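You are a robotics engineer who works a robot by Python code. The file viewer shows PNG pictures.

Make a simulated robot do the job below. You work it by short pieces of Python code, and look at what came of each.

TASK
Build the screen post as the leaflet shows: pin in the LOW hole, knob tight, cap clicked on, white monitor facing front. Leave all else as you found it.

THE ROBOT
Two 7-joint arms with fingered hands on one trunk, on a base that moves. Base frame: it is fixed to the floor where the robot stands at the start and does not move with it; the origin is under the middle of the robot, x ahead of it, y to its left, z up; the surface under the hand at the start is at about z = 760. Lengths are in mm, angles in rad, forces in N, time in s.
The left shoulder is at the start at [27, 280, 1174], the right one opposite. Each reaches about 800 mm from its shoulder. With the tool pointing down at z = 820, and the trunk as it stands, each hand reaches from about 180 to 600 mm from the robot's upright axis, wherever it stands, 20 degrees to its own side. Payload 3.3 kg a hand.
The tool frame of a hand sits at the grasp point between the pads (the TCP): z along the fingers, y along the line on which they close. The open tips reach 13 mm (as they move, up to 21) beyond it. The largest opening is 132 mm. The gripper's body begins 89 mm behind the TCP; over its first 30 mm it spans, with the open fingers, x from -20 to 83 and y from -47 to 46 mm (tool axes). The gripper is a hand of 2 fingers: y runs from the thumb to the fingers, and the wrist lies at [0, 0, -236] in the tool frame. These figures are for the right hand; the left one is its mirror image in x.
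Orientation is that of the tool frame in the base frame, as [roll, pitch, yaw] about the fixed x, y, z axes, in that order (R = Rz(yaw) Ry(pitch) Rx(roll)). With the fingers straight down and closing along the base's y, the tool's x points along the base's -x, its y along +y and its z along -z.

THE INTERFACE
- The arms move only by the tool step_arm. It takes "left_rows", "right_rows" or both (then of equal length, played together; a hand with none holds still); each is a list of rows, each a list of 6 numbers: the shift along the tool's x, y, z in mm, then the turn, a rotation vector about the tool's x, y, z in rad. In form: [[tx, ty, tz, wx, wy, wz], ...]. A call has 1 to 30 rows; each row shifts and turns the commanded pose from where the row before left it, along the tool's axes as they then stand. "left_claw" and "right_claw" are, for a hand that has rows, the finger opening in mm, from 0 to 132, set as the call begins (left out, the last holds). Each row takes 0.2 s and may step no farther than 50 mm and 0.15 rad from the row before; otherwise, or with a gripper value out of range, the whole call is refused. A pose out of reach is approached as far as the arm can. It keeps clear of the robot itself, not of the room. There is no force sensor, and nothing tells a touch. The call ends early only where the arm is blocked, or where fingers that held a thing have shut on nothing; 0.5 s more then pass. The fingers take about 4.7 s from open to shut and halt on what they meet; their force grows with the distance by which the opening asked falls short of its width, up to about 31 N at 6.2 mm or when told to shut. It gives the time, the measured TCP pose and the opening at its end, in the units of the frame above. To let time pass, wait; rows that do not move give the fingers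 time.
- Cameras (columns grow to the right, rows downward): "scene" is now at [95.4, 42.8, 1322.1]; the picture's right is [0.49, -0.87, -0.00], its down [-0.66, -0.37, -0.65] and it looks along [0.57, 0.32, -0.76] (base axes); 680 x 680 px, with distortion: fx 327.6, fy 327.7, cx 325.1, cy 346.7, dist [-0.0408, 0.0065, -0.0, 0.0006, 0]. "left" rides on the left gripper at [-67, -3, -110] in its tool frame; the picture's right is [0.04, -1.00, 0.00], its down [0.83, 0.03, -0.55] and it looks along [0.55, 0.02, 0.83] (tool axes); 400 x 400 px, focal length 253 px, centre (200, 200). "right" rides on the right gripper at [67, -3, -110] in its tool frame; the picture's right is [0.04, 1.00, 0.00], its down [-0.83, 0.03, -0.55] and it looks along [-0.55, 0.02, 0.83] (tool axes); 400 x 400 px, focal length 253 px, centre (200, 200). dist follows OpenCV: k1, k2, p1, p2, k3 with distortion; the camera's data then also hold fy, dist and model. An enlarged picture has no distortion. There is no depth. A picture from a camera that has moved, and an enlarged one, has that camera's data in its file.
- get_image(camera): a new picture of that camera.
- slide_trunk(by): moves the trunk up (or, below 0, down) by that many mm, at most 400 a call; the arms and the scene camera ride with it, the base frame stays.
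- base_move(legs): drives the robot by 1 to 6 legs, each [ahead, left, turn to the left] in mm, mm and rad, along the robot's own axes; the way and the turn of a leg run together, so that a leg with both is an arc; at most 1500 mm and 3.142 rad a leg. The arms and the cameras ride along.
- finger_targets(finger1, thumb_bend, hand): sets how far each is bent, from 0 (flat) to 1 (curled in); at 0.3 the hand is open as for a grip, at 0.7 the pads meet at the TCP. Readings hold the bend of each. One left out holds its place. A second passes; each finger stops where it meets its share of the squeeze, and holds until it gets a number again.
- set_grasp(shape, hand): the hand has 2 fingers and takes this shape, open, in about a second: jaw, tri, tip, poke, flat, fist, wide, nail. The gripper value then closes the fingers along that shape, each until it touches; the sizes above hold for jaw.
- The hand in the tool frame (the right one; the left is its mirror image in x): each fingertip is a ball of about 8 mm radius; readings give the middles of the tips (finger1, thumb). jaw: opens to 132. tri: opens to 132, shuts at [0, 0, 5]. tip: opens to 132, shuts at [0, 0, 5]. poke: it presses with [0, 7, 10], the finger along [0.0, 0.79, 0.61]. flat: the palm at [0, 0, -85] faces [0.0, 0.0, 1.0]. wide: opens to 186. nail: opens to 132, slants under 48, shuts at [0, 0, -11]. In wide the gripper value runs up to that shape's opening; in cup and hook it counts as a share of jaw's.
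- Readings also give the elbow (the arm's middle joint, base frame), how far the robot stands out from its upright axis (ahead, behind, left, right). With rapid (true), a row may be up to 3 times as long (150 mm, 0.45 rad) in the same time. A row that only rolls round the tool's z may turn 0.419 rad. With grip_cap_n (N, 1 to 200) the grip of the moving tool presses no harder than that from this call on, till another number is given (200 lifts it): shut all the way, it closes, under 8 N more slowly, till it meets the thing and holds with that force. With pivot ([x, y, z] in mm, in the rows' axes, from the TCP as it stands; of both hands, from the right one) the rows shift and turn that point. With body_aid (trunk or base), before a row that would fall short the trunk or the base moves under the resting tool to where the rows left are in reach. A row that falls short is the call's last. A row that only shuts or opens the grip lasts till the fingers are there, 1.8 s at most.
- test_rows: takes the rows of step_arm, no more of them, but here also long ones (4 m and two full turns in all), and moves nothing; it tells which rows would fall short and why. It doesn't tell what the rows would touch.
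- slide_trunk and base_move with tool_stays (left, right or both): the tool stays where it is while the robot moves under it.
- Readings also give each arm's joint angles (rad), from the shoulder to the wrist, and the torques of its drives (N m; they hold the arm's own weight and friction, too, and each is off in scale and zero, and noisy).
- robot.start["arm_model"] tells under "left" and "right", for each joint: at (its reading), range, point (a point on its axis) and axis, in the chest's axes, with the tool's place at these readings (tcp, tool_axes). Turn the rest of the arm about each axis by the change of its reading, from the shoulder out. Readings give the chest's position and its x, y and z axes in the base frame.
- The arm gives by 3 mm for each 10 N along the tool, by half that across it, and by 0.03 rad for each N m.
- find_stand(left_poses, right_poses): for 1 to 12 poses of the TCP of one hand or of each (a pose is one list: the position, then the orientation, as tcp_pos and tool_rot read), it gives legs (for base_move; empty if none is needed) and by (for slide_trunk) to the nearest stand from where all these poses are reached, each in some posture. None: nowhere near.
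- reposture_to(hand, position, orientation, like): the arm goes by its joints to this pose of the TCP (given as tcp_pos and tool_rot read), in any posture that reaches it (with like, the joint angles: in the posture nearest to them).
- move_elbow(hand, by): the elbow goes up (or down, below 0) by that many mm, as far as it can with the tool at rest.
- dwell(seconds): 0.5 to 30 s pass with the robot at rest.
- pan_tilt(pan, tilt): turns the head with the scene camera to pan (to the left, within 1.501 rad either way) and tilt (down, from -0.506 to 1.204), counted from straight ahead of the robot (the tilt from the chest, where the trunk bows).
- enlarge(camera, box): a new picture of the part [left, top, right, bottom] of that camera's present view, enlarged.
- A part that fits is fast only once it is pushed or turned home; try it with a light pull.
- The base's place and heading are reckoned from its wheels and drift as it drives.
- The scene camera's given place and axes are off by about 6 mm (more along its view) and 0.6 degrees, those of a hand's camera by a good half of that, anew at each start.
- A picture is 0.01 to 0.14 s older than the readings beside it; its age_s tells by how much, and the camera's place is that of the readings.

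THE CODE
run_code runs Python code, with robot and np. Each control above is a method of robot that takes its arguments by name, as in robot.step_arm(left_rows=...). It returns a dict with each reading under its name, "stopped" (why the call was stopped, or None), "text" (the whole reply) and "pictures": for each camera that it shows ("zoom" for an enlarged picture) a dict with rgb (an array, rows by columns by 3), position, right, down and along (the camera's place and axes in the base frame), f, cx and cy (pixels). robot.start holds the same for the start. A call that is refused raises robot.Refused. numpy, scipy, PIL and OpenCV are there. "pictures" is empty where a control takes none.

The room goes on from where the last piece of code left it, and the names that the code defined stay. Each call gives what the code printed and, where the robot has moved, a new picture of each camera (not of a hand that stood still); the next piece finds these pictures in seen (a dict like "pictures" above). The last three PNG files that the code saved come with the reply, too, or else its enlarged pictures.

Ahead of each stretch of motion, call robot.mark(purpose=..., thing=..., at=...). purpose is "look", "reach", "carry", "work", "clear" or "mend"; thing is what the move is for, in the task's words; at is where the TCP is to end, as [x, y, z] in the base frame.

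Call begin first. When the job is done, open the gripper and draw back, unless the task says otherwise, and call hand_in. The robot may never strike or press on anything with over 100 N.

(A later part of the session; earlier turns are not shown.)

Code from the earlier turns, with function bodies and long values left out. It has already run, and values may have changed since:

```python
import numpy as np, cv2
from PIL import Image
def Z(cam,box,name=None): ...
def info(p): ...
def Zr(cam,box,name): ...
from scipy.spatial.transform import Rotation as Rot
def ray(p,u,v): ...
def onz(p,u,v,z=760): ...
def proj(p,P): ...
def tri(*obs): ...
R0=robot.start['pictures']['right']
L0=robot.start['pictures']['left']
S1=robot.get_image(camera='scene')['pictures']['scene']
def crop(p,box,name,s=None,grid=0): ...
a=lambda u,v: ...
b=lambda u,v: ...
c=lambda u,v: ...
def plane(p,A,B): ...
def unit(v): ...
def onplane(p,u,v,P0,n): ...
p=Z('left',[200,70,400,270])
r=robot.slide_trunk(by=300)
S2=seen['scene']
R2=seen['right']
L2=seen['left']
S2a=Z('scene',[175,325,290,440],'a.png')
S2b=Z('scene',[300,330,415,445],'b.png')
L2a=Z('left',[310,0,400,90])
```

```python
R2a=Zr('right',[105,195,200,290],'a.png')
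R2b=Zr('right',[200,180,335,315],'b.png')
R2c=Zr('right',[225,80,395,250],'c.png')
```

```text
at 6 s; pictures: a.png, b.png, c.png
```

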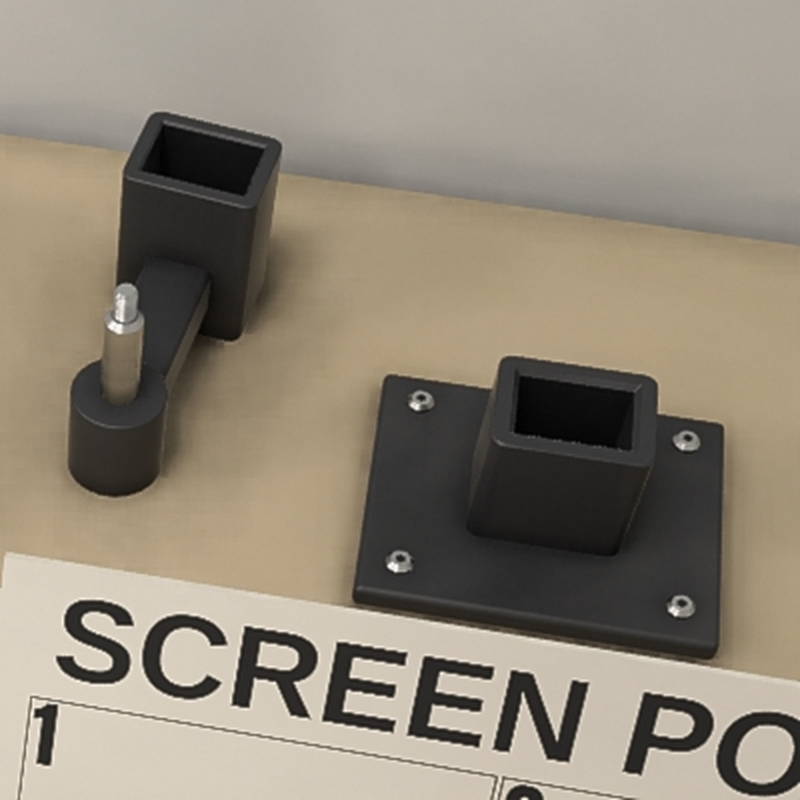

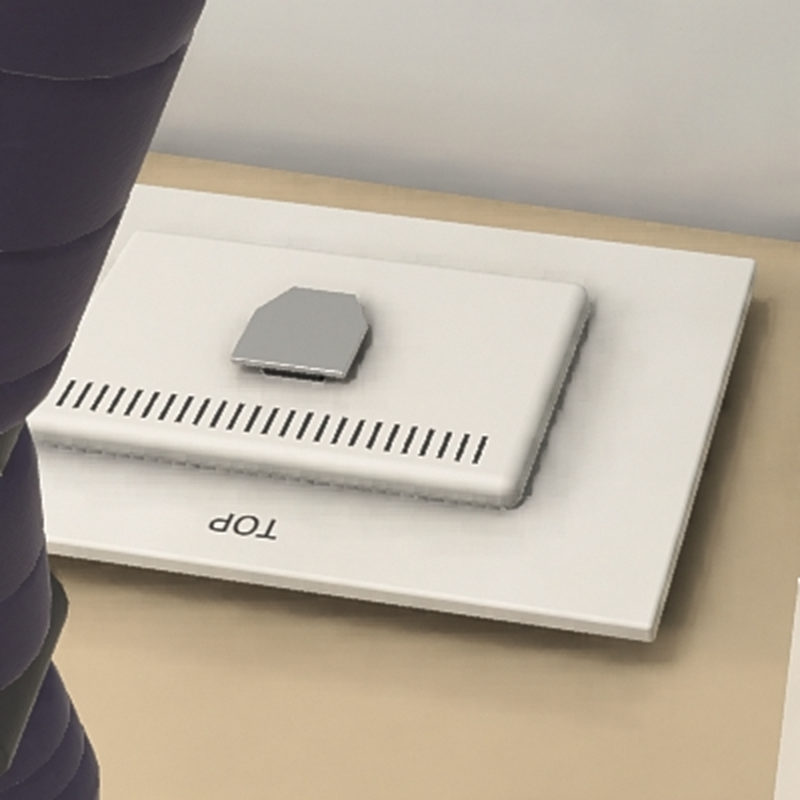

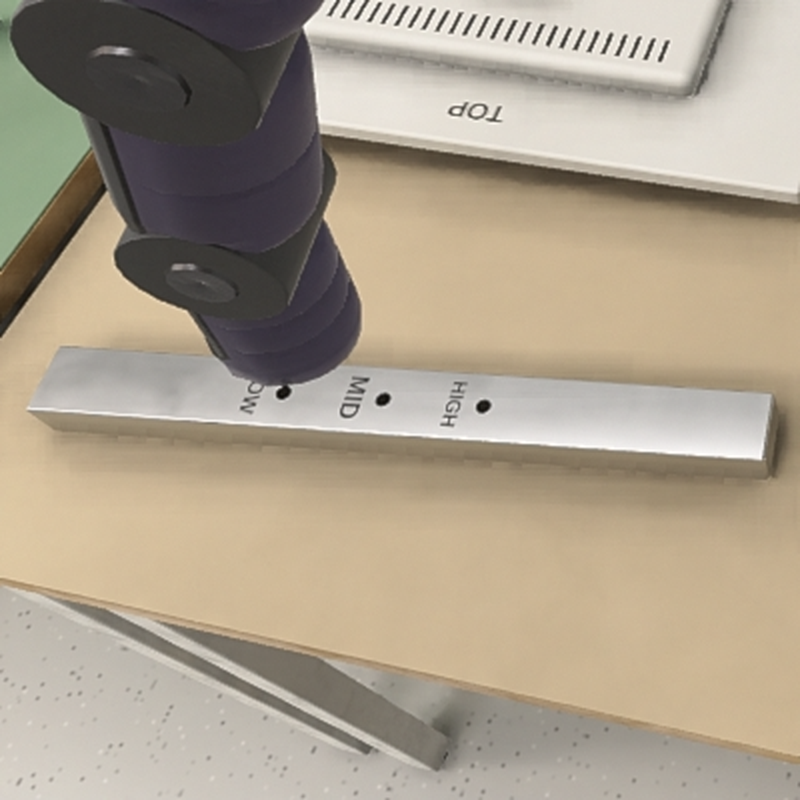

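```python
rr=lambda p,u,v:(p,399.5-u/2,399.5-v/2)
A=onz(S2,459,456);B=onz(S2,0,645);print('front edge',A,B,np.degrees(np.arctan2(*(B-A)[:2])))
A=onz(R2,0,38);B=onz(R2,399,128);print('front edge',A,B,np.degrees(np.arctan2(*(B-A)[:2])))
A=onz(L2,92,43);B=onz(L2,399,85);print('front edge',A,B,np.degrees(np.arctan2(*(A-B)[:2])))
TH=np.radians(-10.0)
U=np.array([np.cos(TH),np.sin(TH),0]);W=np.array([-np.sin(TH),np.cos(TH),0]);ZZ=np.array([0,0,1.])
RT=np.c_[U,W,ZZ]
T=lambda P:np.round(RT.T@np.array(P,float),1)
Bf=lambda q:RT@np.array(q,float)
print('table corners',T(onz(S2,459,456)),T(onz(S2,361,310)),T(onz(L2,92,43)),T(onz(S2a,0,218)),T(onz(S2a,679,35)))
for nm,s,r_ in [('bolt FL',(392,395),(399,560)),('bolt FR',(576,338),(681,604)),('bolt BL',(361,282),(421,400)),('bolt BR',(539,229),(686,440))]:
    print(nm,T(onz(S2a,*s,771)),T(onz(*rr(R2a,*r_),771)))
for nm,s,r_ in [('sock FL',(411,300),(493,447)),('sock FR',(514,268),(653,467)),('sock BL',(393,239),(502,355)),('sock BR',(496,211),(659,375))]:
    print(nm,T(onz(S2a,*s,818)),T(onz(*rr(R2a,*r_),818)))
print('sock base',T(onz(S2a,427,354,768)),T(onz(S2a,526,325,768)))
print('sleeve base',T(onz(S2a,226,296)),'top',[T(onz(S2a,*s,830)) for s in [(89,232),(196,219),(192,163),(91,179)]])
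print('boss base',T(onz(S2a,172,446)), 'stud',[T(onz(S2a,127,319,z)) for z in (830,850,870)])
print('cap',T(onz(S2a,340,495,778)),T(onz(S2a,404,465,778)))
print('washer',T(onz(S2b,104,209,764)),T(onz(S2b,74,209,764)),T(onz(S2b,134,209,764)))
print('clip',[T(onz(S2b,*s,774)) for s in [(222,102),(270,85),(228,140),(306,108),(334,150),(258,183)]])
print('head',[T(onz(S2b,*s,820)) for s in [(328,194),(338,210),(450,157),(437,142)]])
print('knob',T(onz(S2b,523,374,785)),T(onz(S2b,490,374,785)),T(onz(S2b,557,374,785)))
print('pin',T(onz(S2b,547,498,770)),T(onz(S2b,548,575,770)),[T(onz(S2b,*s,780)) for s in [(525,578),(575,580),(576,630),(526,630)]])
print('post',[T(onz(*rr(R2c,*s),790)) for s in [(27,408),(62,347),(772,394),(763,459),(283,393),(382,400),(483,407)]],T(onz(*rr(R2c,767,478))),T(onz(*rr(R2c,52,430))))
print('mon',[T(onz(*rr(R2b,*s),800)) for s in [(654,629),(754,259)]],[T(onz(*a(*s),800)) for s in [(738,413),(307,200),(482,85)]])
print('leaflet',T(onz(S2,235,532)),T(onz(S2,393,470)),T(onz(L2a,90,272)),T(onz(L2a,345,50)),T(onz(L2a,360,3)))
X,e=tri((S2b,466,209),(p,623,10));print('leaf TR',T(X),e)
```

```text
front edge [ 198.105 -542.307  760.   ] [389.557 536.849 760.   ] 10.060110260732136
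front edge [ 240.838 -387.732  760.   ] [386.193 499.809 760.   ] 9.300907989972114
front edge [406.613 590.501 760.   ] [ 289.796 -136.62   760.   ] 9.12692555827825
table corners [ 289.3 -499.7  760. ] [ 917.6 -504.   760. ] [297.9 652.1 760. ] [914.5 195.5 760. ] [ 912.  -213.2  760. ]
bolt FL [704.2  10.  771. ] [704.8  14.6 771. ]
bolt FR [704.1 -90.2 771. ] [706.5 -84.1 771. ]
bolt BL [784.   10.5 771. ] [783.1  15.2 771. ]
bolt BR [784.4 -90.8 771. ] [784.4 -82.8 771. ]
sock FL [724.8 -13.3 818. ] [721.4  -7.9 818. ]
sock FR [725.5 -68.2 818. ] [724.1 -61.5 818. ]
sock BL [767.9 -13.  818. ] [765.1  -7.2 818. ]
sock BR [766.6 -68.7 818. ] [767.4 -61.5 818. ]
sock base [725.4 -12.9 768. ] [724.6 -67.4 768. ]
sleeve base [810.8  82.9 760. ] top [array([820.8, 134.8, 830. ]), array([809.2,  81.1, 830. ]), array([849.4,  77.5, 830. ]), array([857.8, 129.8, 830. ])]
boss base [722.8 124.4 760. ] stud [array([756.1, 123.2, 830. ]), array([739.3, 119.4, 850. ]), array([722.6, 115.7, 870. ])]
cap [649.5  46.6 778. ] [655.   12.9 778. ]
washer [ 720.9 -249.6  764. ] [ 727.1 -233.8  764. ] [ 714.8 -265.3  764. ]
clip [array([ 762.5, -339.2,  774. ]), array([ 764.4, -370.7,  774. ]), array([ 734.6, -331.1,  774. ]), array([ 740.4, -383. ,  774. ]), array([ 705.5, -384.7,  774. ]), array([ 699.3, -334.4,  774. ])]
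head [array([ 645.9, -349.2,  820. ]), array([ 634.2, -349.6,  820. ]), array([ 644.9, -421.4,  820. ]), array([ 656.9, -419.7,  820. ])]
knob [ 526.5 -406.8  785. ] [ 532.7 -391.   785. ] [ 520.1 -423.1  785. ]
pin [ 465.4 -389.2  770. ] [ 428.3 -369.   770. ] [array([ 427. , -353.9,  780. ]), array([ 417.4, -375.7,  780. ]), array([ 394.8, -363.2,  780. ]), array([ 403.4, -341.4,  780. ])]
post [array([372. , 565.8, 790. ]), array([408.1, 569.6, 790. ]), array([464.2, 186. , 790. ]), array([427.8, 180.2, 790. ]), array([408.9, 439. , 790. ]), array([416.4, 386. , 790. ]), array([424.1, 332.4, 790. ])] [429.3 181.7 760. ] [371.7 571.2 760. ]
mon [array([586.7, 202.8, 800. ]), array([841. , 215.6, 800. ])] [array([594.6, 196.1, 800. ]), array([581.2, 618.6, 800. ]), array([839.4, 620.6, 800. ])]
leaflet [328.5 107.9 760. ] [ 323.  -312.6  760. ] [335.5 104.2 760. ] [441.1  22.  760. ] [458.7  24.6 760. ]
leaf TR [ 474.1 -285.9  732.8] [199.71, 199.71]
at 6 s; pictures: none, as the robot has not moved
```

```python
L2b=Z('left',[215,60,385,230]);Image.fromarray(L2b['rgb']).resize((800,800),Image.LANCZOS).save('a.png')
S2c=Z('scene',[370,400,510,540],'b.png')
S2d=Z('scene',[0,500,180,680],'c.png')
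print('right wall',T(onz(S1,431,492,0)),T(onz(S1,463,540,0)))
print('back wall(behind robot)',T(onz(L2,110,322,0)),T(onz(L2,230,326,0)),T(onz(L2,372,95,0)),T(onz(L2,300,270,0)))
print('corner',[T(onz(S2,372,280,z)) for z in (600,700,800)])
print('leaf TR',T(tri((S2b,466,209),(S1,405,253))[0]),'TL',T(tri(rr(R2a,7,553),(S2,190.5,421))[0]))
AM=robot.start['arm_model']
for h in ('left','right'):
    P=np.array(AM[h]['point']);print(h,np.linalg.norm(P[3]-P[1]),np.linalg.norm(P[5]-P[3]),np.linalg.norm(P[5]-AM[h]['tcp']))
def rv(ax,t):
    x,y,z=ax;K=np.array([[0,-z,y],[z,0,-x],[-y,x,0]]);return np.eye(3)+np.sin(t)*K+(1-np.cos(t))*K@K
MOD={h:dict(at=np.array(AM[h]['at']),P=np.array(AM[h]['point']),A=np.array([unit(x) for x in AM[h]['axis']]),tcp=np.array(AM[h]['tcp']),R=np.array(AM[h]['tool_axes']).T,rng=np.array(AM[h]['range'])) for h in AM}
def fk(h,q):
    m=MOD[h];R=np.eye(3);t=np.zeros(3);ps=[];ax=[]
    for i in range(7):
        ps.append(R@m['P'][i]+t);ax.append(R@m['A'][i])
        Ri=rv(m['A'][i],q[i]-m['at'][i]);t=t+R@(m['P'][i]-Ri@m['P'][i]);R=R@Ri
    return R@m['tcp']+t,R@m['R'],np.array(ps),np.array(ax)
C=np.array(r['chest position']);CR=np.array(r['chest axes']).T
for h in ('left','right'):
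    t,R,ps,ax=fk(h,r[h+'_joint angles']);print(C+CR@t,r[h+'_tcp_pos'],Rot.from_matrix(CR@R).as_euler('xyz'),C+CR@ps[3])
    t,R,ps,ax=fk(h,np.zeros(7));print(t,'\n',R,'\n',ps,'\n',ax)
import os;print(os.cpu_count())
```

```text
right wall [ 323.7 -560.5    0. ] [ 137.  -574.6    0. ]
back wall(behind robot) [-2168.8   982.      0. ] [-2081.1  -224.7     0. ] [ 196. -534.    0.] [-1177.7  -636.6     0. ]
corner [array([1253.1, -742.4,  600. ]), array([1139.5, -672.3,  700. ]), array([1025.9, -602.1,  800. ])]
leaf TR [ 474.5 -310.3 1030.6] TL [533.1 123.3 957. ]
left 292.599965823648 245.09412477658452 236.36463356433
right 292.6192406524219 239.2360758748563 236.2609997439273
[ 346.349  347.303 1323.188] [349.5, 349.3, 1322.3] [-3.141  0.002 -3.141] [ 151.711  432.008 1686.83 ]
[  18.879  279.602 -794.962] 
 [[-0.     1.     0.003]
 [ 1.     0.     0.002]
 [ 0.002  0.003 -1.   ]] 
 [[  16.1    212.1      1.2  ]
 [  16.067  278.1      1.396]
 [  16.387  278.191  -85.95 ]
 [  45.415  278.578 -289.731]
 [  17.841  278.929 -487.847]
 [  18.075  279.052 -558.599]
 [  18.24   279.221 -613.639]] 
 [[ 0.    -1.    -0.002]
 [ 1.     0.     0.003]
 [-0.003 -0.002  1.   ]
 [ 0.    -1.    -0.002]
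 [ 1.     0.     0.003]
 [ 0.    -1.    -0.002]
 [-0.003 -0.002  1.   ]]
[ 279.872   18.13  1254.537] [283.7, 19.3, 1253.2] [ 3.14   0.002 -3.142] [ 280.723 -187.27  1568.945]
[  18.914 -280.963 -795.89 ] 
 [[-0.     1.     0.003]
 [ 1.     0.     0.002]
 [ 0.002  0.003 -1.   ]] 
 [[  16.1   -216.3      0.5  ]
 [  16.126 -282.3      0.376]
 [  16.329 -282.21   -86.969]
 [  45.382 -281.866 -290.772]
 [  17.81  -281.494 -488.831]
 [  18.02  -281.422 -559.631]
 [  18.248 -281.296 -614.567]] 
 [[ 0.    -1.    -0.002]
 [-1.    -0.    -0.003]
 [ 0.003  0.002 -1.   ]
 [ 0.    -1.    -0.002]
 [-1.    -0.    -0.003]
 [ 0.    -1.    -0.002]
 [ 0.003  0.002 -1.   ]]
2
at 6 s; pictures: a.png, b.png, c.png
```

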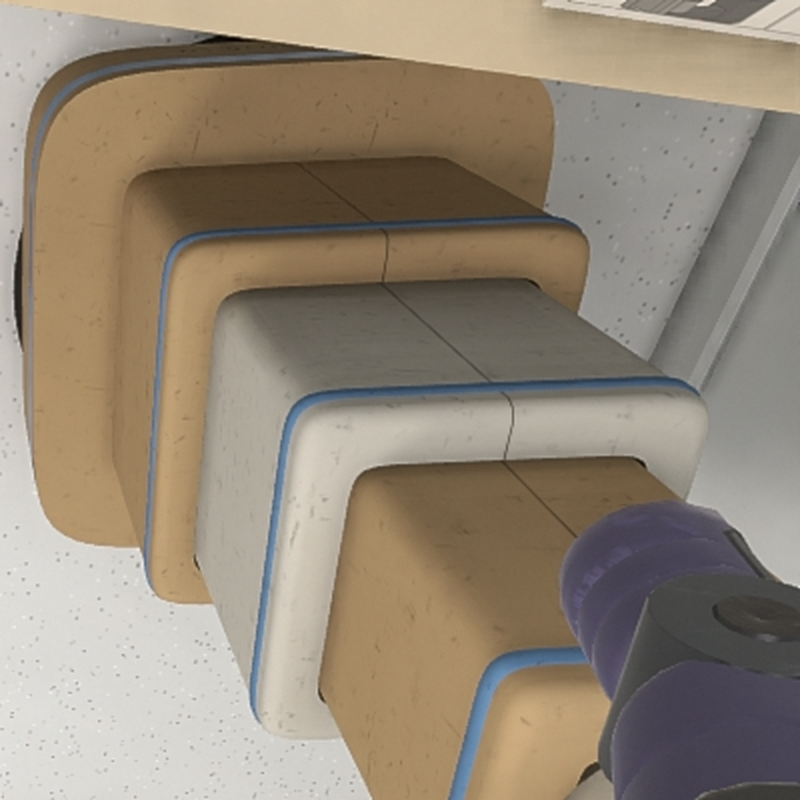

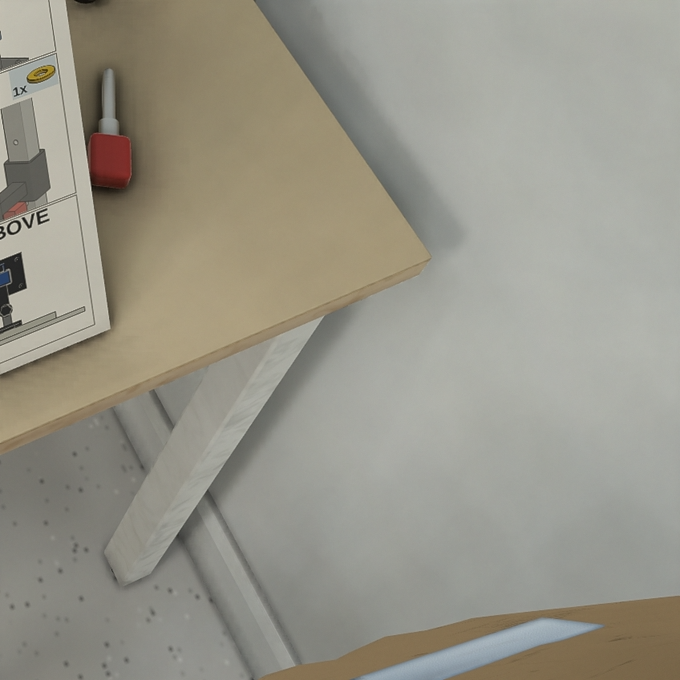

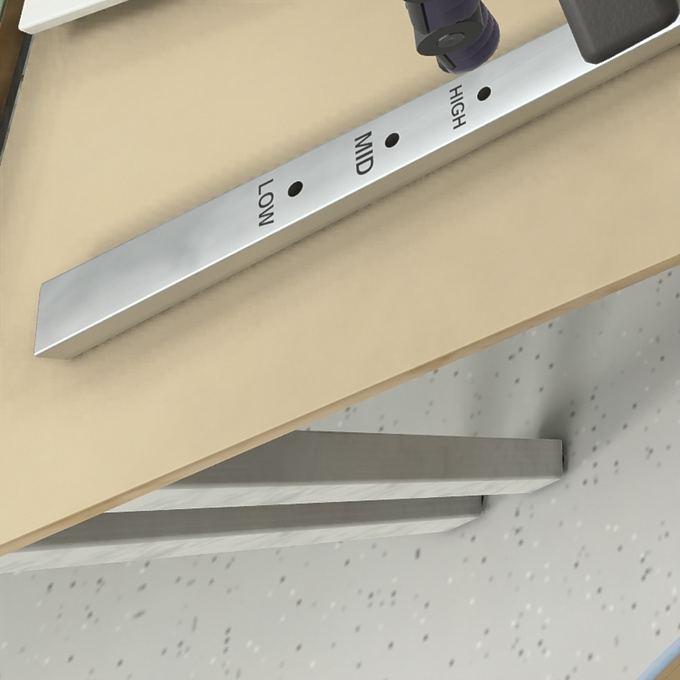

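```python
Y0=np.array([0,1.,0])
for uv in [(300,163),(387,228),(385,283),(508,392),(505,461),(570,533)]: print(onplane(L2b,uv[0]/2,uv[1]/2,np.zeros(3),Y0))
print('2nd top corner',onz(L2b,298/2,403/2,770),onz(L2b,255/2,715/2,770),onz(L2b,690/2,385/2,770),onz(L2b,270/2,550/2,770))
print('base',onz(L2b,27/2,300/2,200),onz(L2b,250/2,45/2,200),onz(L2b,150/2,545/2,200),onz(L2b,553/2,150/2,200))
print('leg R',T(onz(S2c,127,585,0)),T(onz(S2c,104,553,0)),'leg L',T(onz(S2d,562,440,0)),T(onz(S2d,562,472,0)))
for z in (785,790):print('post',[T(onz(S2d,*s,z)) for s in [(34,354),(41,283),(295,188),(392,140),(484,93)]],T(onz(S2d,72,359)))
S2e=Z('scene',[0,390,130,520],'a.png')
S2f=Z('scene',[310,200,430,320],'b.png')
R2d=Zr('right',[195,190,265,260],'c.png')
```

```text
[167.407   0.    218.619]
[170.248   0.    476.717]
[132.293   0.    492.278]
[133.89    0.    728.827]
[ 95.46    0.    745.934]
[ 93.007  -0.    837.52 ]
2nd top corner [148.76  141.495 770.   ] [-77.632 141.366 770.   ] [150.548 -84.126 770.   ] [ 51.586 146.312 770.   ]
base [ 40.732 259.596 200.   ] [268.799  54.559 200.   ] [-252.074  114.315  200.   ] [ 165.559 -248.666  200.   ]
leg R [ 310.9 -462.3    0. ] [ 343.4 -455.6    0. ] leg L [344.2 601.3   0. ] [316.5 602.    0. ]
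post [array([375.6, 584.8, 785. ]), array([413.8, 589.7, 785. ]), array([412.4, 452.7, 785. ]), array([419. , 397.2, 785. ]), array([426.6, 342.1, 785. ])] [372.9 581.2 760. ]
post [array([373.9, 581.2, 790. ]), array([411.9, 586. , 790. ]), array([410.4, 449.8, 790. ]), array([417.1, 394.7, 790. ]), array([424.6, 339.9, 790. ])] [372.9 581.2 760. ]
at 6 s; pictures: a.png, b.png, c.png
```

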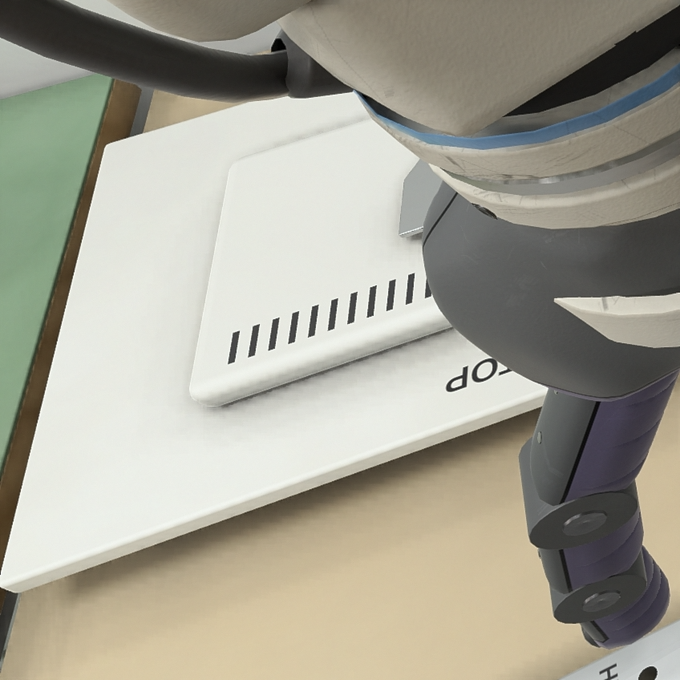

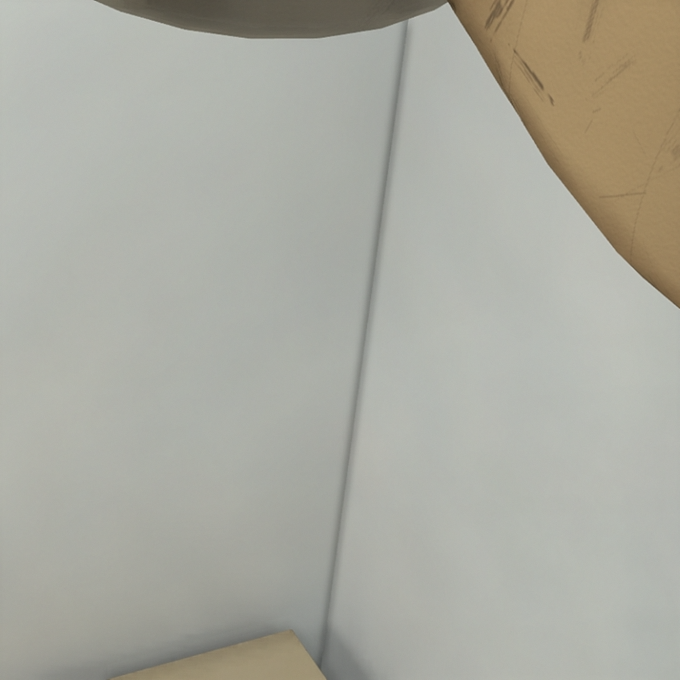

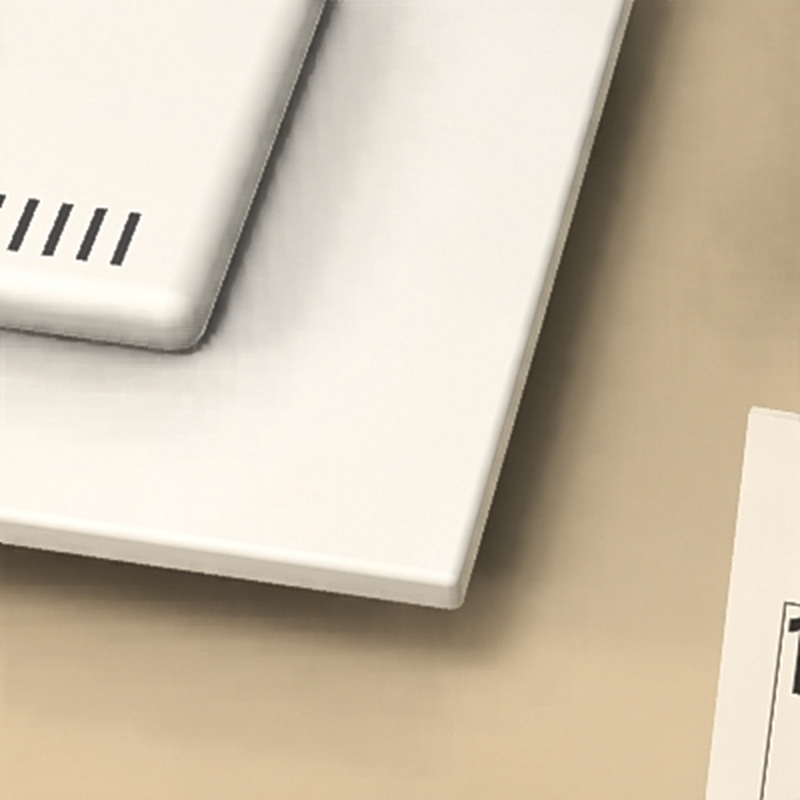

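```python
t_=robot.test_rows(right_rows=[[0,100,0,0,0,0],[-100,0,0,0,0,0.3]]);print(t_)
def Rz(a): return rv([0,0,1],a)
def Ry(a): return rv([0,1,0],a)
def Rx(a): return rv([1,0,0],a)
D=np.radians
RDOWN=np.diag([-1.,1,-1])
def ori(yaw=0,tilt=0,lean=0):
    # table frame; yaw 0: camera (tool +x) toward -u; tilt>0: fingers point away from the camera side
    return Rz(D(yaw))@Rx(D(lean))@Ry(-D(tilt))@RDOWN
def logR(R): return Rot.from_matrix(R).as_rotvec()
def jac(t,ps,ax): return np.r_[np.cross(ax,t-ps).T/300,ax.T]
def ik(h,p,R,q0,it=60,cent=0.0):
    q=np.array(q0,float);lo,hi=MOD[h]['rng'].T
    for k in range(it):
        t,Rr,ps,ax=fk(h,q);e=np.r_[(p-t)/300,logR(R@Rr.T)]
        n=np.linalg.norm(e)
        if n<1e-3:return q,True
        J=jac(t,ps,ax);free=np.ones(7)
        for _ in range(2):
            Jf=J*free;dq=Jf.T@np.linalg.solve(Jf@Jf.T+(1e-4+0.02*n*n)*np.eye(6),e)
            bad=((q+dq<lo+.02)&(dq<0))|((q+dq>hi-.02)&(dq>0))
            if not bad.any():break
            free[bad]=0
        q=np.clip(q+dq*min(1,.5/np.abs(dq).max()) if np.abs(dq).max()>0 else q,lo+.02,hi-.02)
    return q,False
def segd2(P,A,B):
    A=np.array(A,float);B=np.array(B,float);t=np.clip((P-A)@(B-A)/((B-A)@(B-A)),0,1);return np.linalg.norm(P-A-t[:,None]*(B-A),axis=1)
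LEAF=dict(u0=326,u1=483,zt=1024,w0=-314,w1=110)
POST=np.array([745,-38.])
def dists(P,post=True):
    L=LEAF;Q=P[:,[0,2]]
    d2=np.minimum(segd2(Q,(L['u0'],760),(L['u1'],L['zt'])),segd2(Q,(L['u1'],760),(L['u1'],L['zt'])))
    ins=(Q[:,0]<L['u1'])&((Q[:,1]-760)<(Q[:,0]-L['u0'])*(L['zt']-760)/(L['u1']-L['u0']));d2[ins]=0
    dw=np.maximum(0,np.maximum(L['w0']-P[:,1],P[:,1]-L['w1']))
    o=dict(leaf=np.hypot(d2,dw),wall=np.minimum(P[:,1]+560,965-P[:,0]),table=np.hypot(np.maximum(0,290-P[:,0]),np.maximum(0,P[:,2]-760)))
    if post:o['post']=np.linalg.norm(np.maximum(0,np.abs(P-[POST[0],POST[1],960])-[15,20,205]),axis=1)
    return o
def armsph(ps,t):
    S=[]
    for A,B,ra,rb in [(ps[1],ps[3],70,65),(ps[3],ps[4],65,55),(ps[4],ps[5],55,55),(ps[5],ps[5]+(t-ps[5])*0.36,55,43)]:
        for s in np.linspace(0,1,5):S.append(np.r_[A+(B-A)*s,ra+(rb-ra)*s])
    return np.array(S)
def stand(u,w,hd,z): return Rz(D(hd))@np.array([8,3,0])+[u,w,z],Rz(D(hd))
def armclear(h,q,st,post=True):
    C,CR=st;t,R,ps,ax=fk(h,q);S=armsph(ps@CR.T+C,CR@t+C)
    return {k:int((v-S[:,3]).min()) for k,v in dists(S[:,:3],post).items()},CR@ps[3]+C
rng=np.random.default_rng(0)
def sols(h,p,R,st,n=14):
    C,CR=st;lo,hi=MOD[h]['rng'].T;out=[]
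    for i in range(n):
        q,ok=ik(h,CR.T@(np.array(p,float)-C),CR.T@R,rng.uniform(lo,hi)*.8,it=50)
        if ok:out.append(q)
    return out
def margin(h,q):
    lo,hi=MOD[h]['rng'].T;return np.minimum(q-lo,hi-q).min()
KEY=[('post pick',(420,365,775),ori(98,30),0),('post over',(745,-38,1050),ori(180,-60),0),('post in',(745,-38,983),ori(180,-60),0),
('clip pick',(720,-360,773),ori(8,35),1),('clip top',(745,-38,1190),ori(0,35),1),('clip down',(745,-38,832),ori(0,35),1),
('pin pick',(412,-358,775),ori(-28,22,18),1),('pin in',(705,-38,903),ori(0,22,10),1),('pin pre',(650,-38,903),ori(0,22,10),1),
('arm pick',(830,106,818),ori(-8,32),1),('arm top',(740,-38,1235),ori(0,32),1),('arm down',(740,-38,961),ori(0,32),1),
('cap pick',(638,28,775),ori(8,0),1),('cap on',(745,-38,1175),ori(0,0),1),
('head pick',(615,-385,810),ori(98,0),1),('head on',(630,-38,990),ori(-90,0),1),
('washer',(721,-250,770),ori(0,0),1),('knob',(527,-407,785),ori(90,0),1),('knob a',(648,-38,1000),ori(120,0),1),('knob b',(648,-38,1000),ori(-120,0),1)]
import time;t0=time.time()
st=stand(150,0,45,1280)
for nm,p_,R_,po in KEY:
    ss=sols('right',p_,R_,st)
    ss.sort(key=lambda q:-min(margin('right',q)*150,min(armclear('right',q,st,po)[0].values())))
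    print(nm,len(ss))
    for q in ss[:2]:
        c_,e_=armclear('right',q,st,po);print('   ',np.round(q,2),c_,np.round(e_))
print(time.time()-t0)
```

```text
{'stopped': None, 'text': "right hand would fall short: row 1, 2 (row 1: the arm would meet the robot's body; short by 86.0 mm and 0.0 rad; no clear posture reaches the last pose from here; it does with the base 141.0 mm ahead and 141.0 to the left; it does with the tool turned by [0.506, -0.157, 0.0] rad about the base axes; with body_aid the robot looks for a place from which the rows are in reach)\nright fingertips at the last pose, as now bent (base frame): [[404.0, 188.0, 1251.0], [360.0, 47.0, 1251.0]]", 'right hand would fall short': "row 1, 2 (row 1: the arm would meet the robot's body; short by 86.0 mm and 0.0 rad; no clear posture reaches the last pose from here; it does with the base 141.0 mm ahead and 141.0 to the left; it does with the tool turned by [0.506, -0.157, 0.0] rad about the base axes; with body_aid the robot looks for a place from which the rows are in reach)", 'right fingertips at the last pose, as now bent (base frame)': [[404.0, 188.0, 1251.0], [360.0, 47.0, 1251.0]], 'pictures': {}}
post pick 10
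    [ 1.06 -0.15 -1.85  0.82 -0.55 -0.24 -0.08] {'leaf': 6, 'wall': 309, 'table': 103} [ 487.   42. 1135.]
    [ 0.95 -0.13 -1.57  0.8  -0.6  -0.36 -0.34] {'leaf': -8, 'wall': 309, 'table': 102} [ 483.   30. 1115.]
post over 0
post in 3
    [ 0.03 -0.23 -0.01  2.24  1.26 -0.71  0.68] {'leaf': 7, 'wall': 307, 'table': 173} [ 344. -106.  998.]
    [ 0.09  0.59 -0.11  2.24 -1.29 -1.85 -2.46] {'leaf': -31, 'wall': 237, 'table': 215} [ 513. -258. 1040.]
clip pick 14
    [ 0.34  1.48 -2.04  1.55  0.64 -0.43  0.55] {'leaf': 66, 'wall': 97, 'table': 93, 'post': 285} [ 572. -380. 1226.]
    [ 0.06  1.48 -1.73  1.55  0.61 -0.42  0.52] {'leaf': 66, 'wall': 97, 'table': 93, 'post': 285} [ 567. -385. 1226.]
clip top 5
    [-0.37  2.43  0.62  2.17 -1.35  0.09  1.88] {'leaf': 212, 'wall': 261, 'table': 450, 'post': 122} [ 564. -234. 1488.]
    [-0.34  2.45  0.57  2.17 -1.3   0.1   1.89] {'leaf': 212, 'wall': 262, 'table': 450, 'post': 122} [ 558. -232. 1494.]
clip down 13
    [ 1.43  0.81 -2.26  1.8  -0.94 -0.86  1.78] {'leaf': 71, 'wall': 247, 'table': 152, 'post': 28} [ 653. -169. 1232.]
    [ 0.36  0.87 -0.66  1.78 -1.1  -1.24  0.97] {'leaf': 57, 'wall': 230, 'table': 152, 'post': 28} [ 579. -265. 1100.]
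pin pick 4
    [-1.07  0.93 -1.1   1.86  1.29 -0.37  0.33] {'leaf': 40, 'wall': 44, 'table': 105, 'post': 332} [ 404. -451. 1176.]
    [-1.11  0.92 -1.04  1.86  1.25 -0.36  0.31] {'leaf': 40, 'wall': 42, 'table': 105, 'post': 332} [ 399. -453. 1179.]
pin in 11
    [ 1.51  1.19 -1.95  2.11 -1.06 -0.64  1.64] {'leaf': 108, 'wall': 224, 'table': 238, 'post': 38} [ 642. -270. 1262.]
    [ 1.78 -0.23  2.33  2.13  0.75 -0.58  2.24] {'leaf': 108, 'wall': 273, 'table': 238, 'post': 38} [ 533.   55. 1322.]
pin pre 8
    [ 1.38  1.11 -1.82  2.31 -1.29 -0.77  1.98] {'leaf': 60, 'wall': 245, 'table': 238, 'post': 88} [ 647. -249. 1244.]
    [ 1.32  1.11 -1.75  2.31 -1.33 -0.77  1.97] {'leaf': 60, 'wall': 243, 'table': 238, 'post': 88} [ 645. -252. 1237.]
arm pick 12
    [ 1.3   0.23 -2.2   0.65 -0.9  -0.21  1.55] {'leaf': 127, 'wall': 171, 'table': 143, 'post': 58} [ 590.  -18. 1189.]
    [ 1.21  0.3  -1.78  0.61 -0.94 -0.48  1.25] {'leaf': 118, 'wall': 171, 'table': 143, 'post': 41} [ 595.  -34. 1175.]
arm top 6
    [-0.23  2.51  0.55  2.04 -1.3   0.3   1.75] {'leaf': 212, 'wall': 257, 'table': 450, 'post': 167} [ 533. -237. 1513.]
    [-0.29  2.45  0.67  2.03 -1.42  0.27  1.73] {'leaf': 212, 'wall': 255, 'table': 450, 'post': 167} [ 549. -240. 1499.]
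arm down 7
    [ 1.88  0.9  -2.27  2.12 -1.31 -0.58  2.  ] {'leaf': 134, 'wall': 246, 'table': 286, 'post': 27} [ 654. -194. 1324.]
    [-1.02  2.49  0.41  2.15 -0.95 -0.51  2.08] {'leaf': 134, 'wall': 262, 'table': 286, 'post': 27} [ 636. -146. 1383.]
cap pick 11
    [ 1.44  0.59 -2.33  1.51 -0.74 -0.06  1.58] {'leaf': 100, 'wall': 256, 'table': 123, 'post': 27} [ 643. -107. 1229.]
    [ 1.17  0.71 -1.79  1.44 -1.06 -0.24  1.35] {'leaf': 100, 'wall': 255, 'table': 123, 'post': 21} [ 638. -145. 1181.]
cap on 5
    [ 2.47 -0.01  2.24  1.53  0.96  0.93  2.43] {'leaf': 212, 'wall': 165, 'table': 450, 'post': 118} [ 515.  -57. 1499.]
    [ 2.37 -0.05  2.07  1.47  1.22  0.84  2.56] {'leaf': 212, 'wall': 165, 'table': 450, 'post': 118} [ 522.  -38. 1482.]
head pick 10
    [ 0.74  1.8  -1.96  1.76 -0.36 -0.01 -1.01] {'leaf': 96, 'wall': 84, 'table': 158, 'post': 291} [ 544. -410. 1302.]
    [ 1.25  0.76  2.25  1.66  1.14 -0.27 -0.23] {'leaf': 96, 'wall': 118, 'table': 158, 'post': 110} [ 645. -207. 1202.]
head on 2
    [-0.82  2.29  0.54  2.17 -0.97  0.17 -2.81] {'leaf': 144, 'wall': 270, 'table': 338, 'post': 52} [ 629. -212. 1401.]
    [ 2.07  1.01 -2.19  2.15 -1.28  0.12 -2.85] {'leaf': 145, 'wall': 255, 'table': 338, 'post': 52} [ 644. -232. 1350.]
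washer 12
    [ 0.53  1.35 -1.23  1.37 -0.86 -0.06  0.74] {'leaf': 143, 'wall': 155, 'table': 118, 'post': 137} [ 599. -339. 1207.]
    [ 0.26  1.31 -0.85  1.34 -0.96 -0.12  0.66] {'leaf': 131, 'wall': 149, 'table': 118, 'post': 137} [ 590. -345. 1193.]
knob 12
    [ 0.19  1.7  -1.94  1.86  0.17 -0.16 -0.86] {'leaf': 47, 'wall': 89, 'table': 133, 'post': 304} [ 563. -396. 1288.]
    [-0.78  1.7  -1.11  1.85  0.33 -0.18 -0.78] {'leaf': 47, 'wall': 89, 'table': 133, 'post': 287} [ 584. -374. 1281.]
knob a 3
    [ 2.21 -0.24  2.35  2.12  0.76  0.26  0.1 ] {'leaf': 165, 'wall': 261, 'table': 348, 'post': 36} [ 502.   26. 1436.]
    [ 2.06  1.03 -2.13  2.08 -1.34  0.15 -0.31] {'leaf': 165, 'wall': 256, 'table': 348, 'post': 36} [ 644. -236. 1347.]
knob b 7
    [-0.77  2.31  0.48  2.11 -0.95  0.23 -2.34] {'leaf': 165, 'wall': 262, 'table': 348, 'post': 36} [ 625. -212. 1410.]
    [-0.73  2.38  0.38  2.11 -0.85  0.25 -2.32] {'leaf': 165, 'wall': 262, 'table': 348, 'post': 36} [ 618. -202. 1425.]
2.060631275177002
at 6 s; pictures: scene
```

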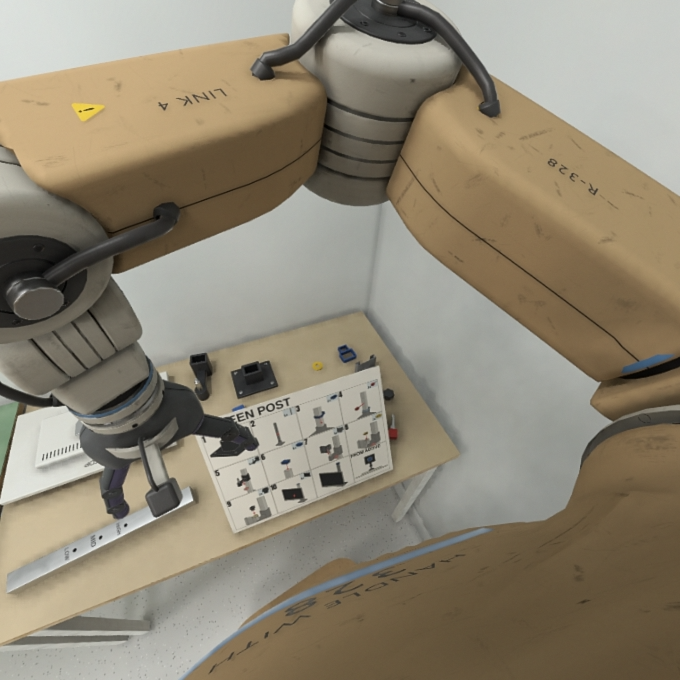

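```python
SEEDS=[[1.4,.5,-2.0,1.5,-.9,-.3],[.6,1.3,-1.5,1.5,-.4,-.2],[1.0,.3,-1.0,1.5,-.7,-.7],[.5,.4,-.3,1.6,-.3,-1.],[0,1.2,-1.5,1.6,.5,-.3],[1.6,1.0,-2.4,1.6,-.5,-.3],[-.3,.6,.3,1.6,-.5,-1.0]]
def fam(p,R,st,h='right'):
    C,CR=st;out=[];pc=CR.T@(np.array(p,float)-C);Rc=CR.T@R
    for s in SEEDS:
        q=np.r_[s,0.];Rr=fk(h,q)[1];M=Rr.T@Rc;q[6]=np.clip(np.arctan2(M[1,0]-M[0,1],M[0,0]+M[1,1]),-2.9,2.9)
        q,ok=ik(h,pc,Rc,q,it=30)
        if ok:out.append(q)
    return out
def score(q,st,po): return min(margin('right',q)*150,min(v+(30 if k=='post' else 0) for k,v in armclear('right',q,st,po)[0].items()))
t0=time.time()
for (u0,w0,hd) in [(135,0,20),(125,0,30),(125,80,30),(120,40,40)]:
    print('STAND',u0,w0,hd)
    for nm,p_,R_,po in KEY:
        row=[]
        for z in (1200,1270,1340,1410,1470):
            st=stand(u0,w0,hd,z);ss=fam(p_,R_,st)
            row.append('%4d'%max(score(q,st,po) for q in ss) if ss else '   -')
        print('  %-10s'%nm,*row)
print(time.time()-t0)
```

```text
STAND 135 0 20
  post pick     -    -    -    -    -
  post over    33   35   60   82   71
  post in      25   41   41   41   41
  clip pick    50   46   48    -    -
  clip top     40   44   50   40   54
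  clip down    58   58   58    -    -
  pin pick     15   40   35   40   40
  pin in       68   68   68   68   69
  pin pre      60   60   60   60   60
  arm pick      -    -    -    -    -
  arm top      26   37   48   49   42
  arm down     43   57   57   57   57
  cap pick     48  -16    -    -    -
  cap on        -    8   16   31   47
  head pick    26   47   63   95    -
  head on       7    9   14   30   51
  washer       57   42    -    -    -
  knob        -17    8   36   47   47
  knob a       36   31   39   60   64
  knob b       36   31   11   15   53
STAND 125 0 30
  post pick     -    -    -    -    -
  post over    16   31   59   81   75
  post in      12   24   41   41   41
  clip pick    55   49   53   27    -
  clip top     26   36   40   31   50
  clip down    58   58   58   58    -
  pin pick      6   20   40   40   40
  pin in       64   68   68   68   68
  pin pre      58   60   60   60   60
  arm pick      -    -    -    -    -
  arm top      17   26   32   37   40
  arm down     40   52   57   57   57
  cap pick     59   71   22    -    -
  cap on        -    -    -    8   31
  head pick    24   46   64   96   47
  head on       -    -    -   18   35
  washer       57   69   51    -    -
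  knob          8   18   37   47   47
  knob a       32   28   53   57   66
  knob b       32   27   50   44   36
STAND 125 80 30
  post pick     4   17    3    -    -
  post over    11    8   61   68   72
  post in       3   41   41   31   29
  clip pick    41   37   29    -    -
  clip top     14   20   34   35   45
  clip down    58   58   58   58   45
  pin pick     21   40   40   40   40
  pin in       53   68   68   68   68
  pin pre      45   60   60   60   60
  arm pick     60   41    -    -    -
  arm top       3   19   24   34   38
  arm down     40   54   57   57   57
  cap pick     56   74   67   24    -
  cap on        -    -    7   17   34
  head pick    79   91   96   83    -
  head on       -    -    8   22   34
  washer       50   59   43    -    -
  knob         47   47   47   47    -
  knob a       29   26   50   55   66
  knob b       25    7   36   30   27
STAND 120 40 40
  post pick     8   17   14    -    -
  post over   -65    7   49   73   60
  post in     -43    6   41   41   41
  clip pick    55   53   44    -    -
  clip top     11   15   27   15   35
  clip down    58   58   58   58   58
  pin pick     19   30   38   40   40
  pin in       42   68   68   68   68
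  pin pre      26   46   60   60   60
  arm pick     60   68    -    -    -
  arm top       3   12   23   34   21
  arm down     22   38   57   57   57
  cap pick     58   71   66   57    -
  cap on        -    -   13   21   32
  head pick    96   96   96   96    -
  head on       -    -    -    8   31
  washer       53   77   93    -    -
  knob         47   47   47   47   45
  knob a       23   24   39   55   66
  knob b       21   34   37   37   31
11.695502281188965
at 6 s; pictures: none, as the robot has not moved
```

```python
for z in (1300,1350,1400,1450):
    st=stand(50,260,35,z)
    for nm,p_,R_,po in KEY[:3]:
        ss=fam(p_,R_,st);ss.sort(key=lambda q:-score(q,st,po))
        print(z,nm,[int(score(q,st,po)) for q in ss],np.round(ss[0],2) if ss else None)
LAST=[r]
def upd(r):
    LAST[0]=r
    if r['stopped']:print('STOPPED:',r['stopped'])
    return r
def pose(h='right',r=None):
    r=r or LAST[0];return RT.T@np.array(r[h+'_tcp_pos']),RT.T@Rot.from_euler('xyz',r[h+'_tool_rot']).as_matrix()
def curst(r=None):
    r=r or LAST[0];return RT.T@np.array(r['chest position']),RT.T@np.array(r['chest axes']).T
def basepose():
    x,y,hd=LAST[0]['robot x, y, heading'];return RT.T@np.array([x,y,0]),hd-TH
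def leg_to(u,w,hd):
    P,h0=basepose();d=(Rz(-h0)@(np.array([u,w,0])-P))[:2];th=D(hd)-h0
    if abs(th)>1e-4:
        V=np.array([[np.sin(th),-(1-np.cos(th))],[1-np.cos(th),np.sin(th)]])/th;d=np.linalg.solve(V,d)
    return [float(d[0]),float(d[1]),float(th)]
def ride(u,w,hd,h='right'):
    P,h0=basepose();return np.array([u,w,0])+Rz(D(hd)-h0)@(pose(h)[0]-P)
def mark(pur,thing,p): robot.mark(purpose=pur,thing=thing,at=[round(float(x),1) for x in Bf(p)])
mark('reach','post',ride(50,260,35))
r=upd(robot.base_move(legs=[leg_to(50,260,35)]))
print(basepose(),pose(),curst())
```

```text
1300 post pick [28, 19, 16, 7, -7, -10, -11] [ 1.17  0.52 -2.19  1.59 -0.2  -0.28 -0.24]
1300 post over [57, 49, 38, 35, 32, 25, 22] [ 0.06  1.83 -0.81  2.01  0.06 -0.79 -2.62]
1300 post in [30, 25, 17, 17, 17, 15] [-0.54  0.95  0.33  1.87 -0.08 -0.76  2.8 ]
1350 post pick [35, 29, 21, 15, 12, 10, 6] [ 1.04  0.43 -2.22  1.36 -0.11 -0.19 -0.29]
1350 post over [54, 28, 25, 23, 21, 15] [-0.41  0.75  0.51  1.91 -0.3  -0.81  2.64]
1350 post in [33, 28, 20, 9, 9, 5, 3] [-0.46  0.96  0.08  1.73  0.14 -0.66  2.75]
1400 post pick [46, 42, 30, 30, 28, 27, 26] [ 0.91  0.32 -2.24  1.07 -0.03 -0.07 -0.3 ]
1400 post over [68, 35, 11, 11, 9, 3] [-0.42  0.75  0.33  1.78 -0.05 -0.7   2.54]
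1400 post in [34, 34, 32, 20, 9, 9, 4] [ 1.09  1.26 -2.33  1.52  0.57 -0.78 -2.71]
1450 post pick [64, 63, 61, 61, 48, 45, 43] [ 0.68  0.16 -2.07  0.58 -0.06  0.16 -0.46]
1450 post over [72, 43, 34, 19, 9, 8, 8] [-0.37  0.75  0.14  1.62  0.11 -0.57  2.52]
1450 post in [41, 36, 35, 33, 18, 16, 14] [ 0.81  1.13 -2.14  1.29  0.58 -0.74 -2.64]
(array([ 51.211, 266.441,   0.   ]), np.float64(0.6215329251994329)) (array([ 268.862,  447.587, 1255.   ]), array([[-0.811, -0.584,  0.001],
       [-0.584,  0.811, -0.003],
       [ 0.001, -0.004, -1.   ]])) (array([  52.805,  271.799, 1473.7  ]), array([[ 0.813, -0.583,  0.001],
       [ 0.583,  0.813,  0.004],
       [-0.003, -0.003,  1.   ]]))
at 8 s; pictures: scene, right, left
```

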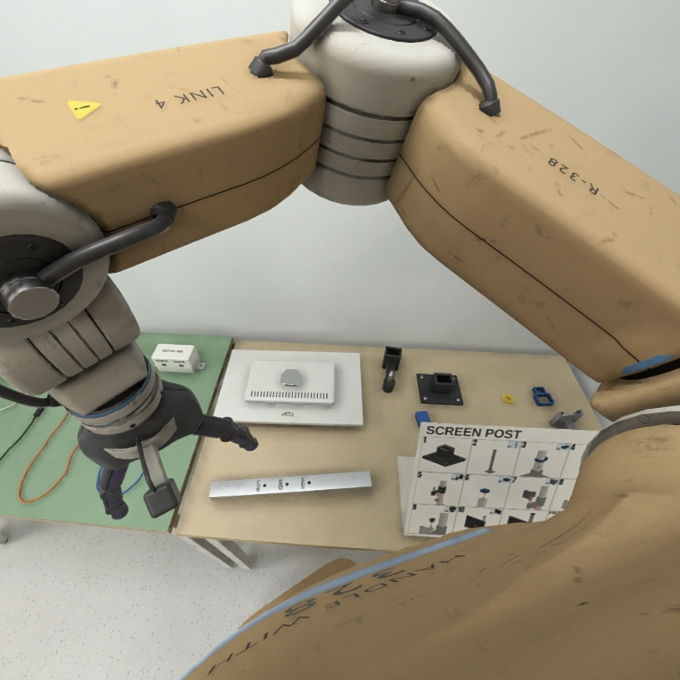

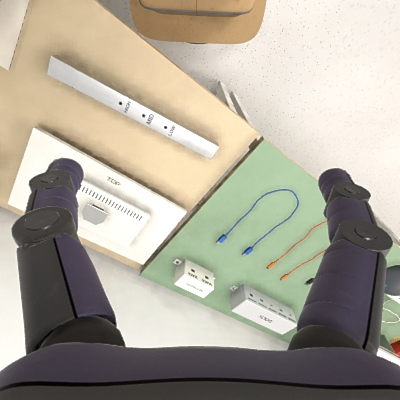

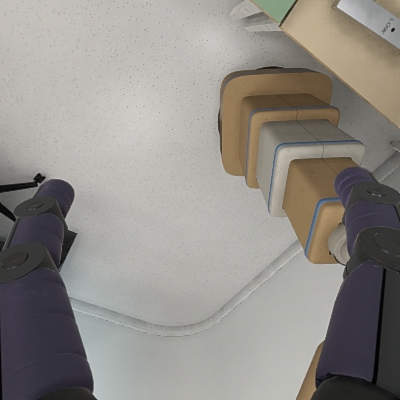

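```python
S3=seen['scene'];R3=seen['right'];L3=seen['left'];RD3=r
S3a=Z('scene',[200,400,380,580],'a.png')
S3b=Z('scene',[365,330,480,445],'b.png')
S3c=Z('scene',[205,300,375,470],'c.png')
x=robot.enlarge(camera='right',box=[30,20,230,220]);print(x.keys());R3a=x['pictures']['zoom']
```

```text
dict_keys(['stopped', 'text', '2.00 times; it has an f, cx and cy of its own', 'pictures'])
at 8 s; pictures: a.png, b.png, c.png
```

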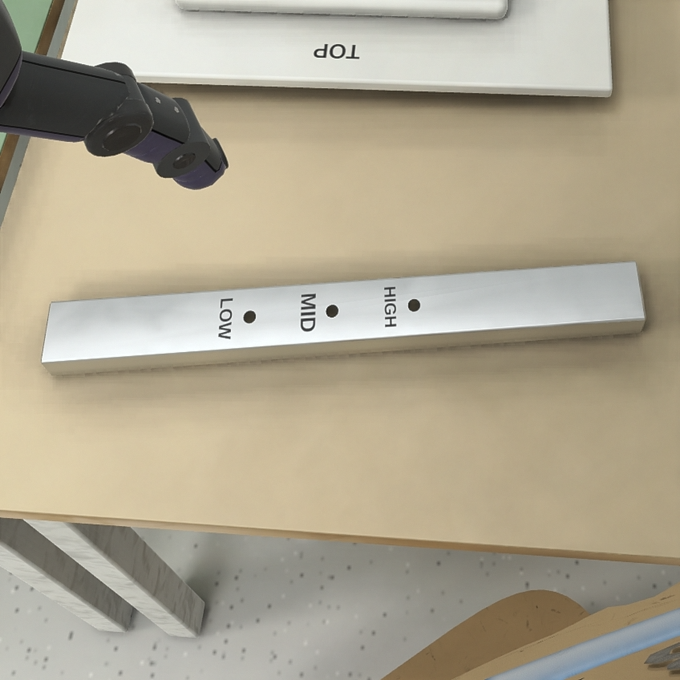

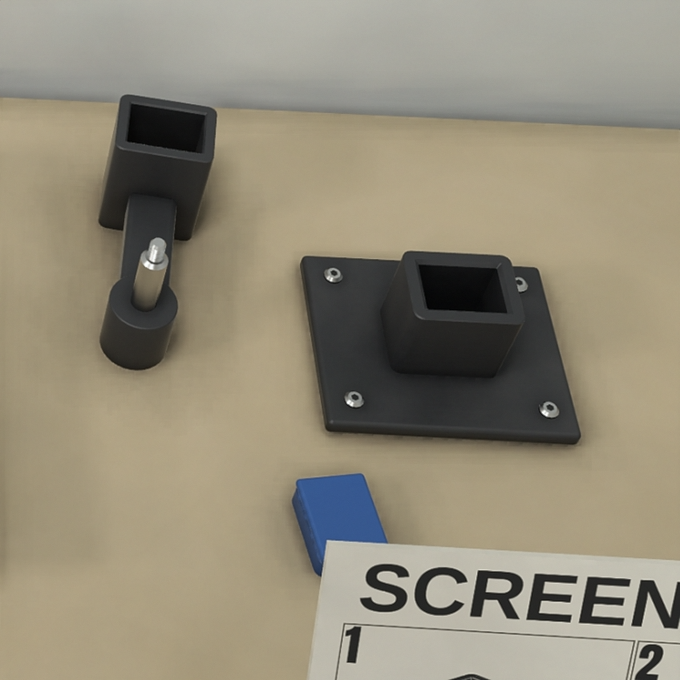

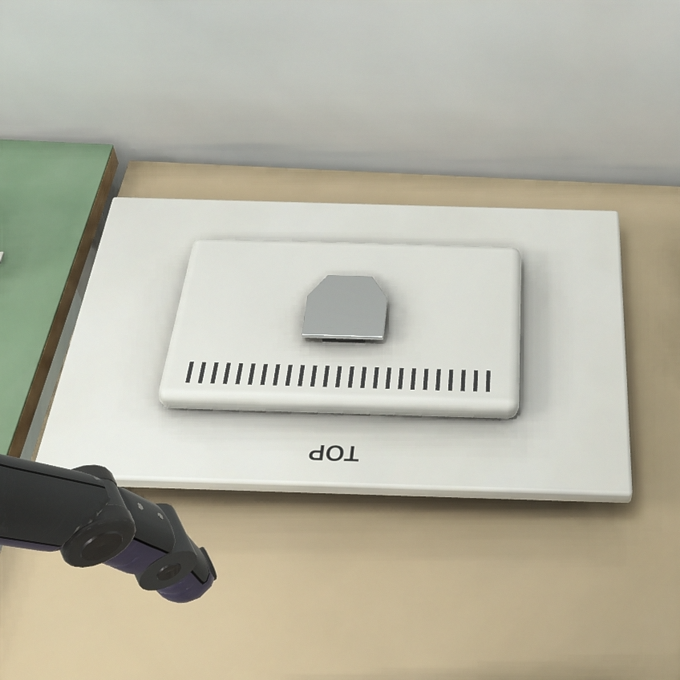

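```python
S3d=Z('scene',[485,350,600,465],'a.png')
S3e=Z('scene',[350,410,490,550],'b.png')
Image.fromarray(R3a['rgb']).resize((800,800),Image.LANCZOS).save('c.png')
```

```text
at 8 s; pictures: a.png, b.png, c.png
```

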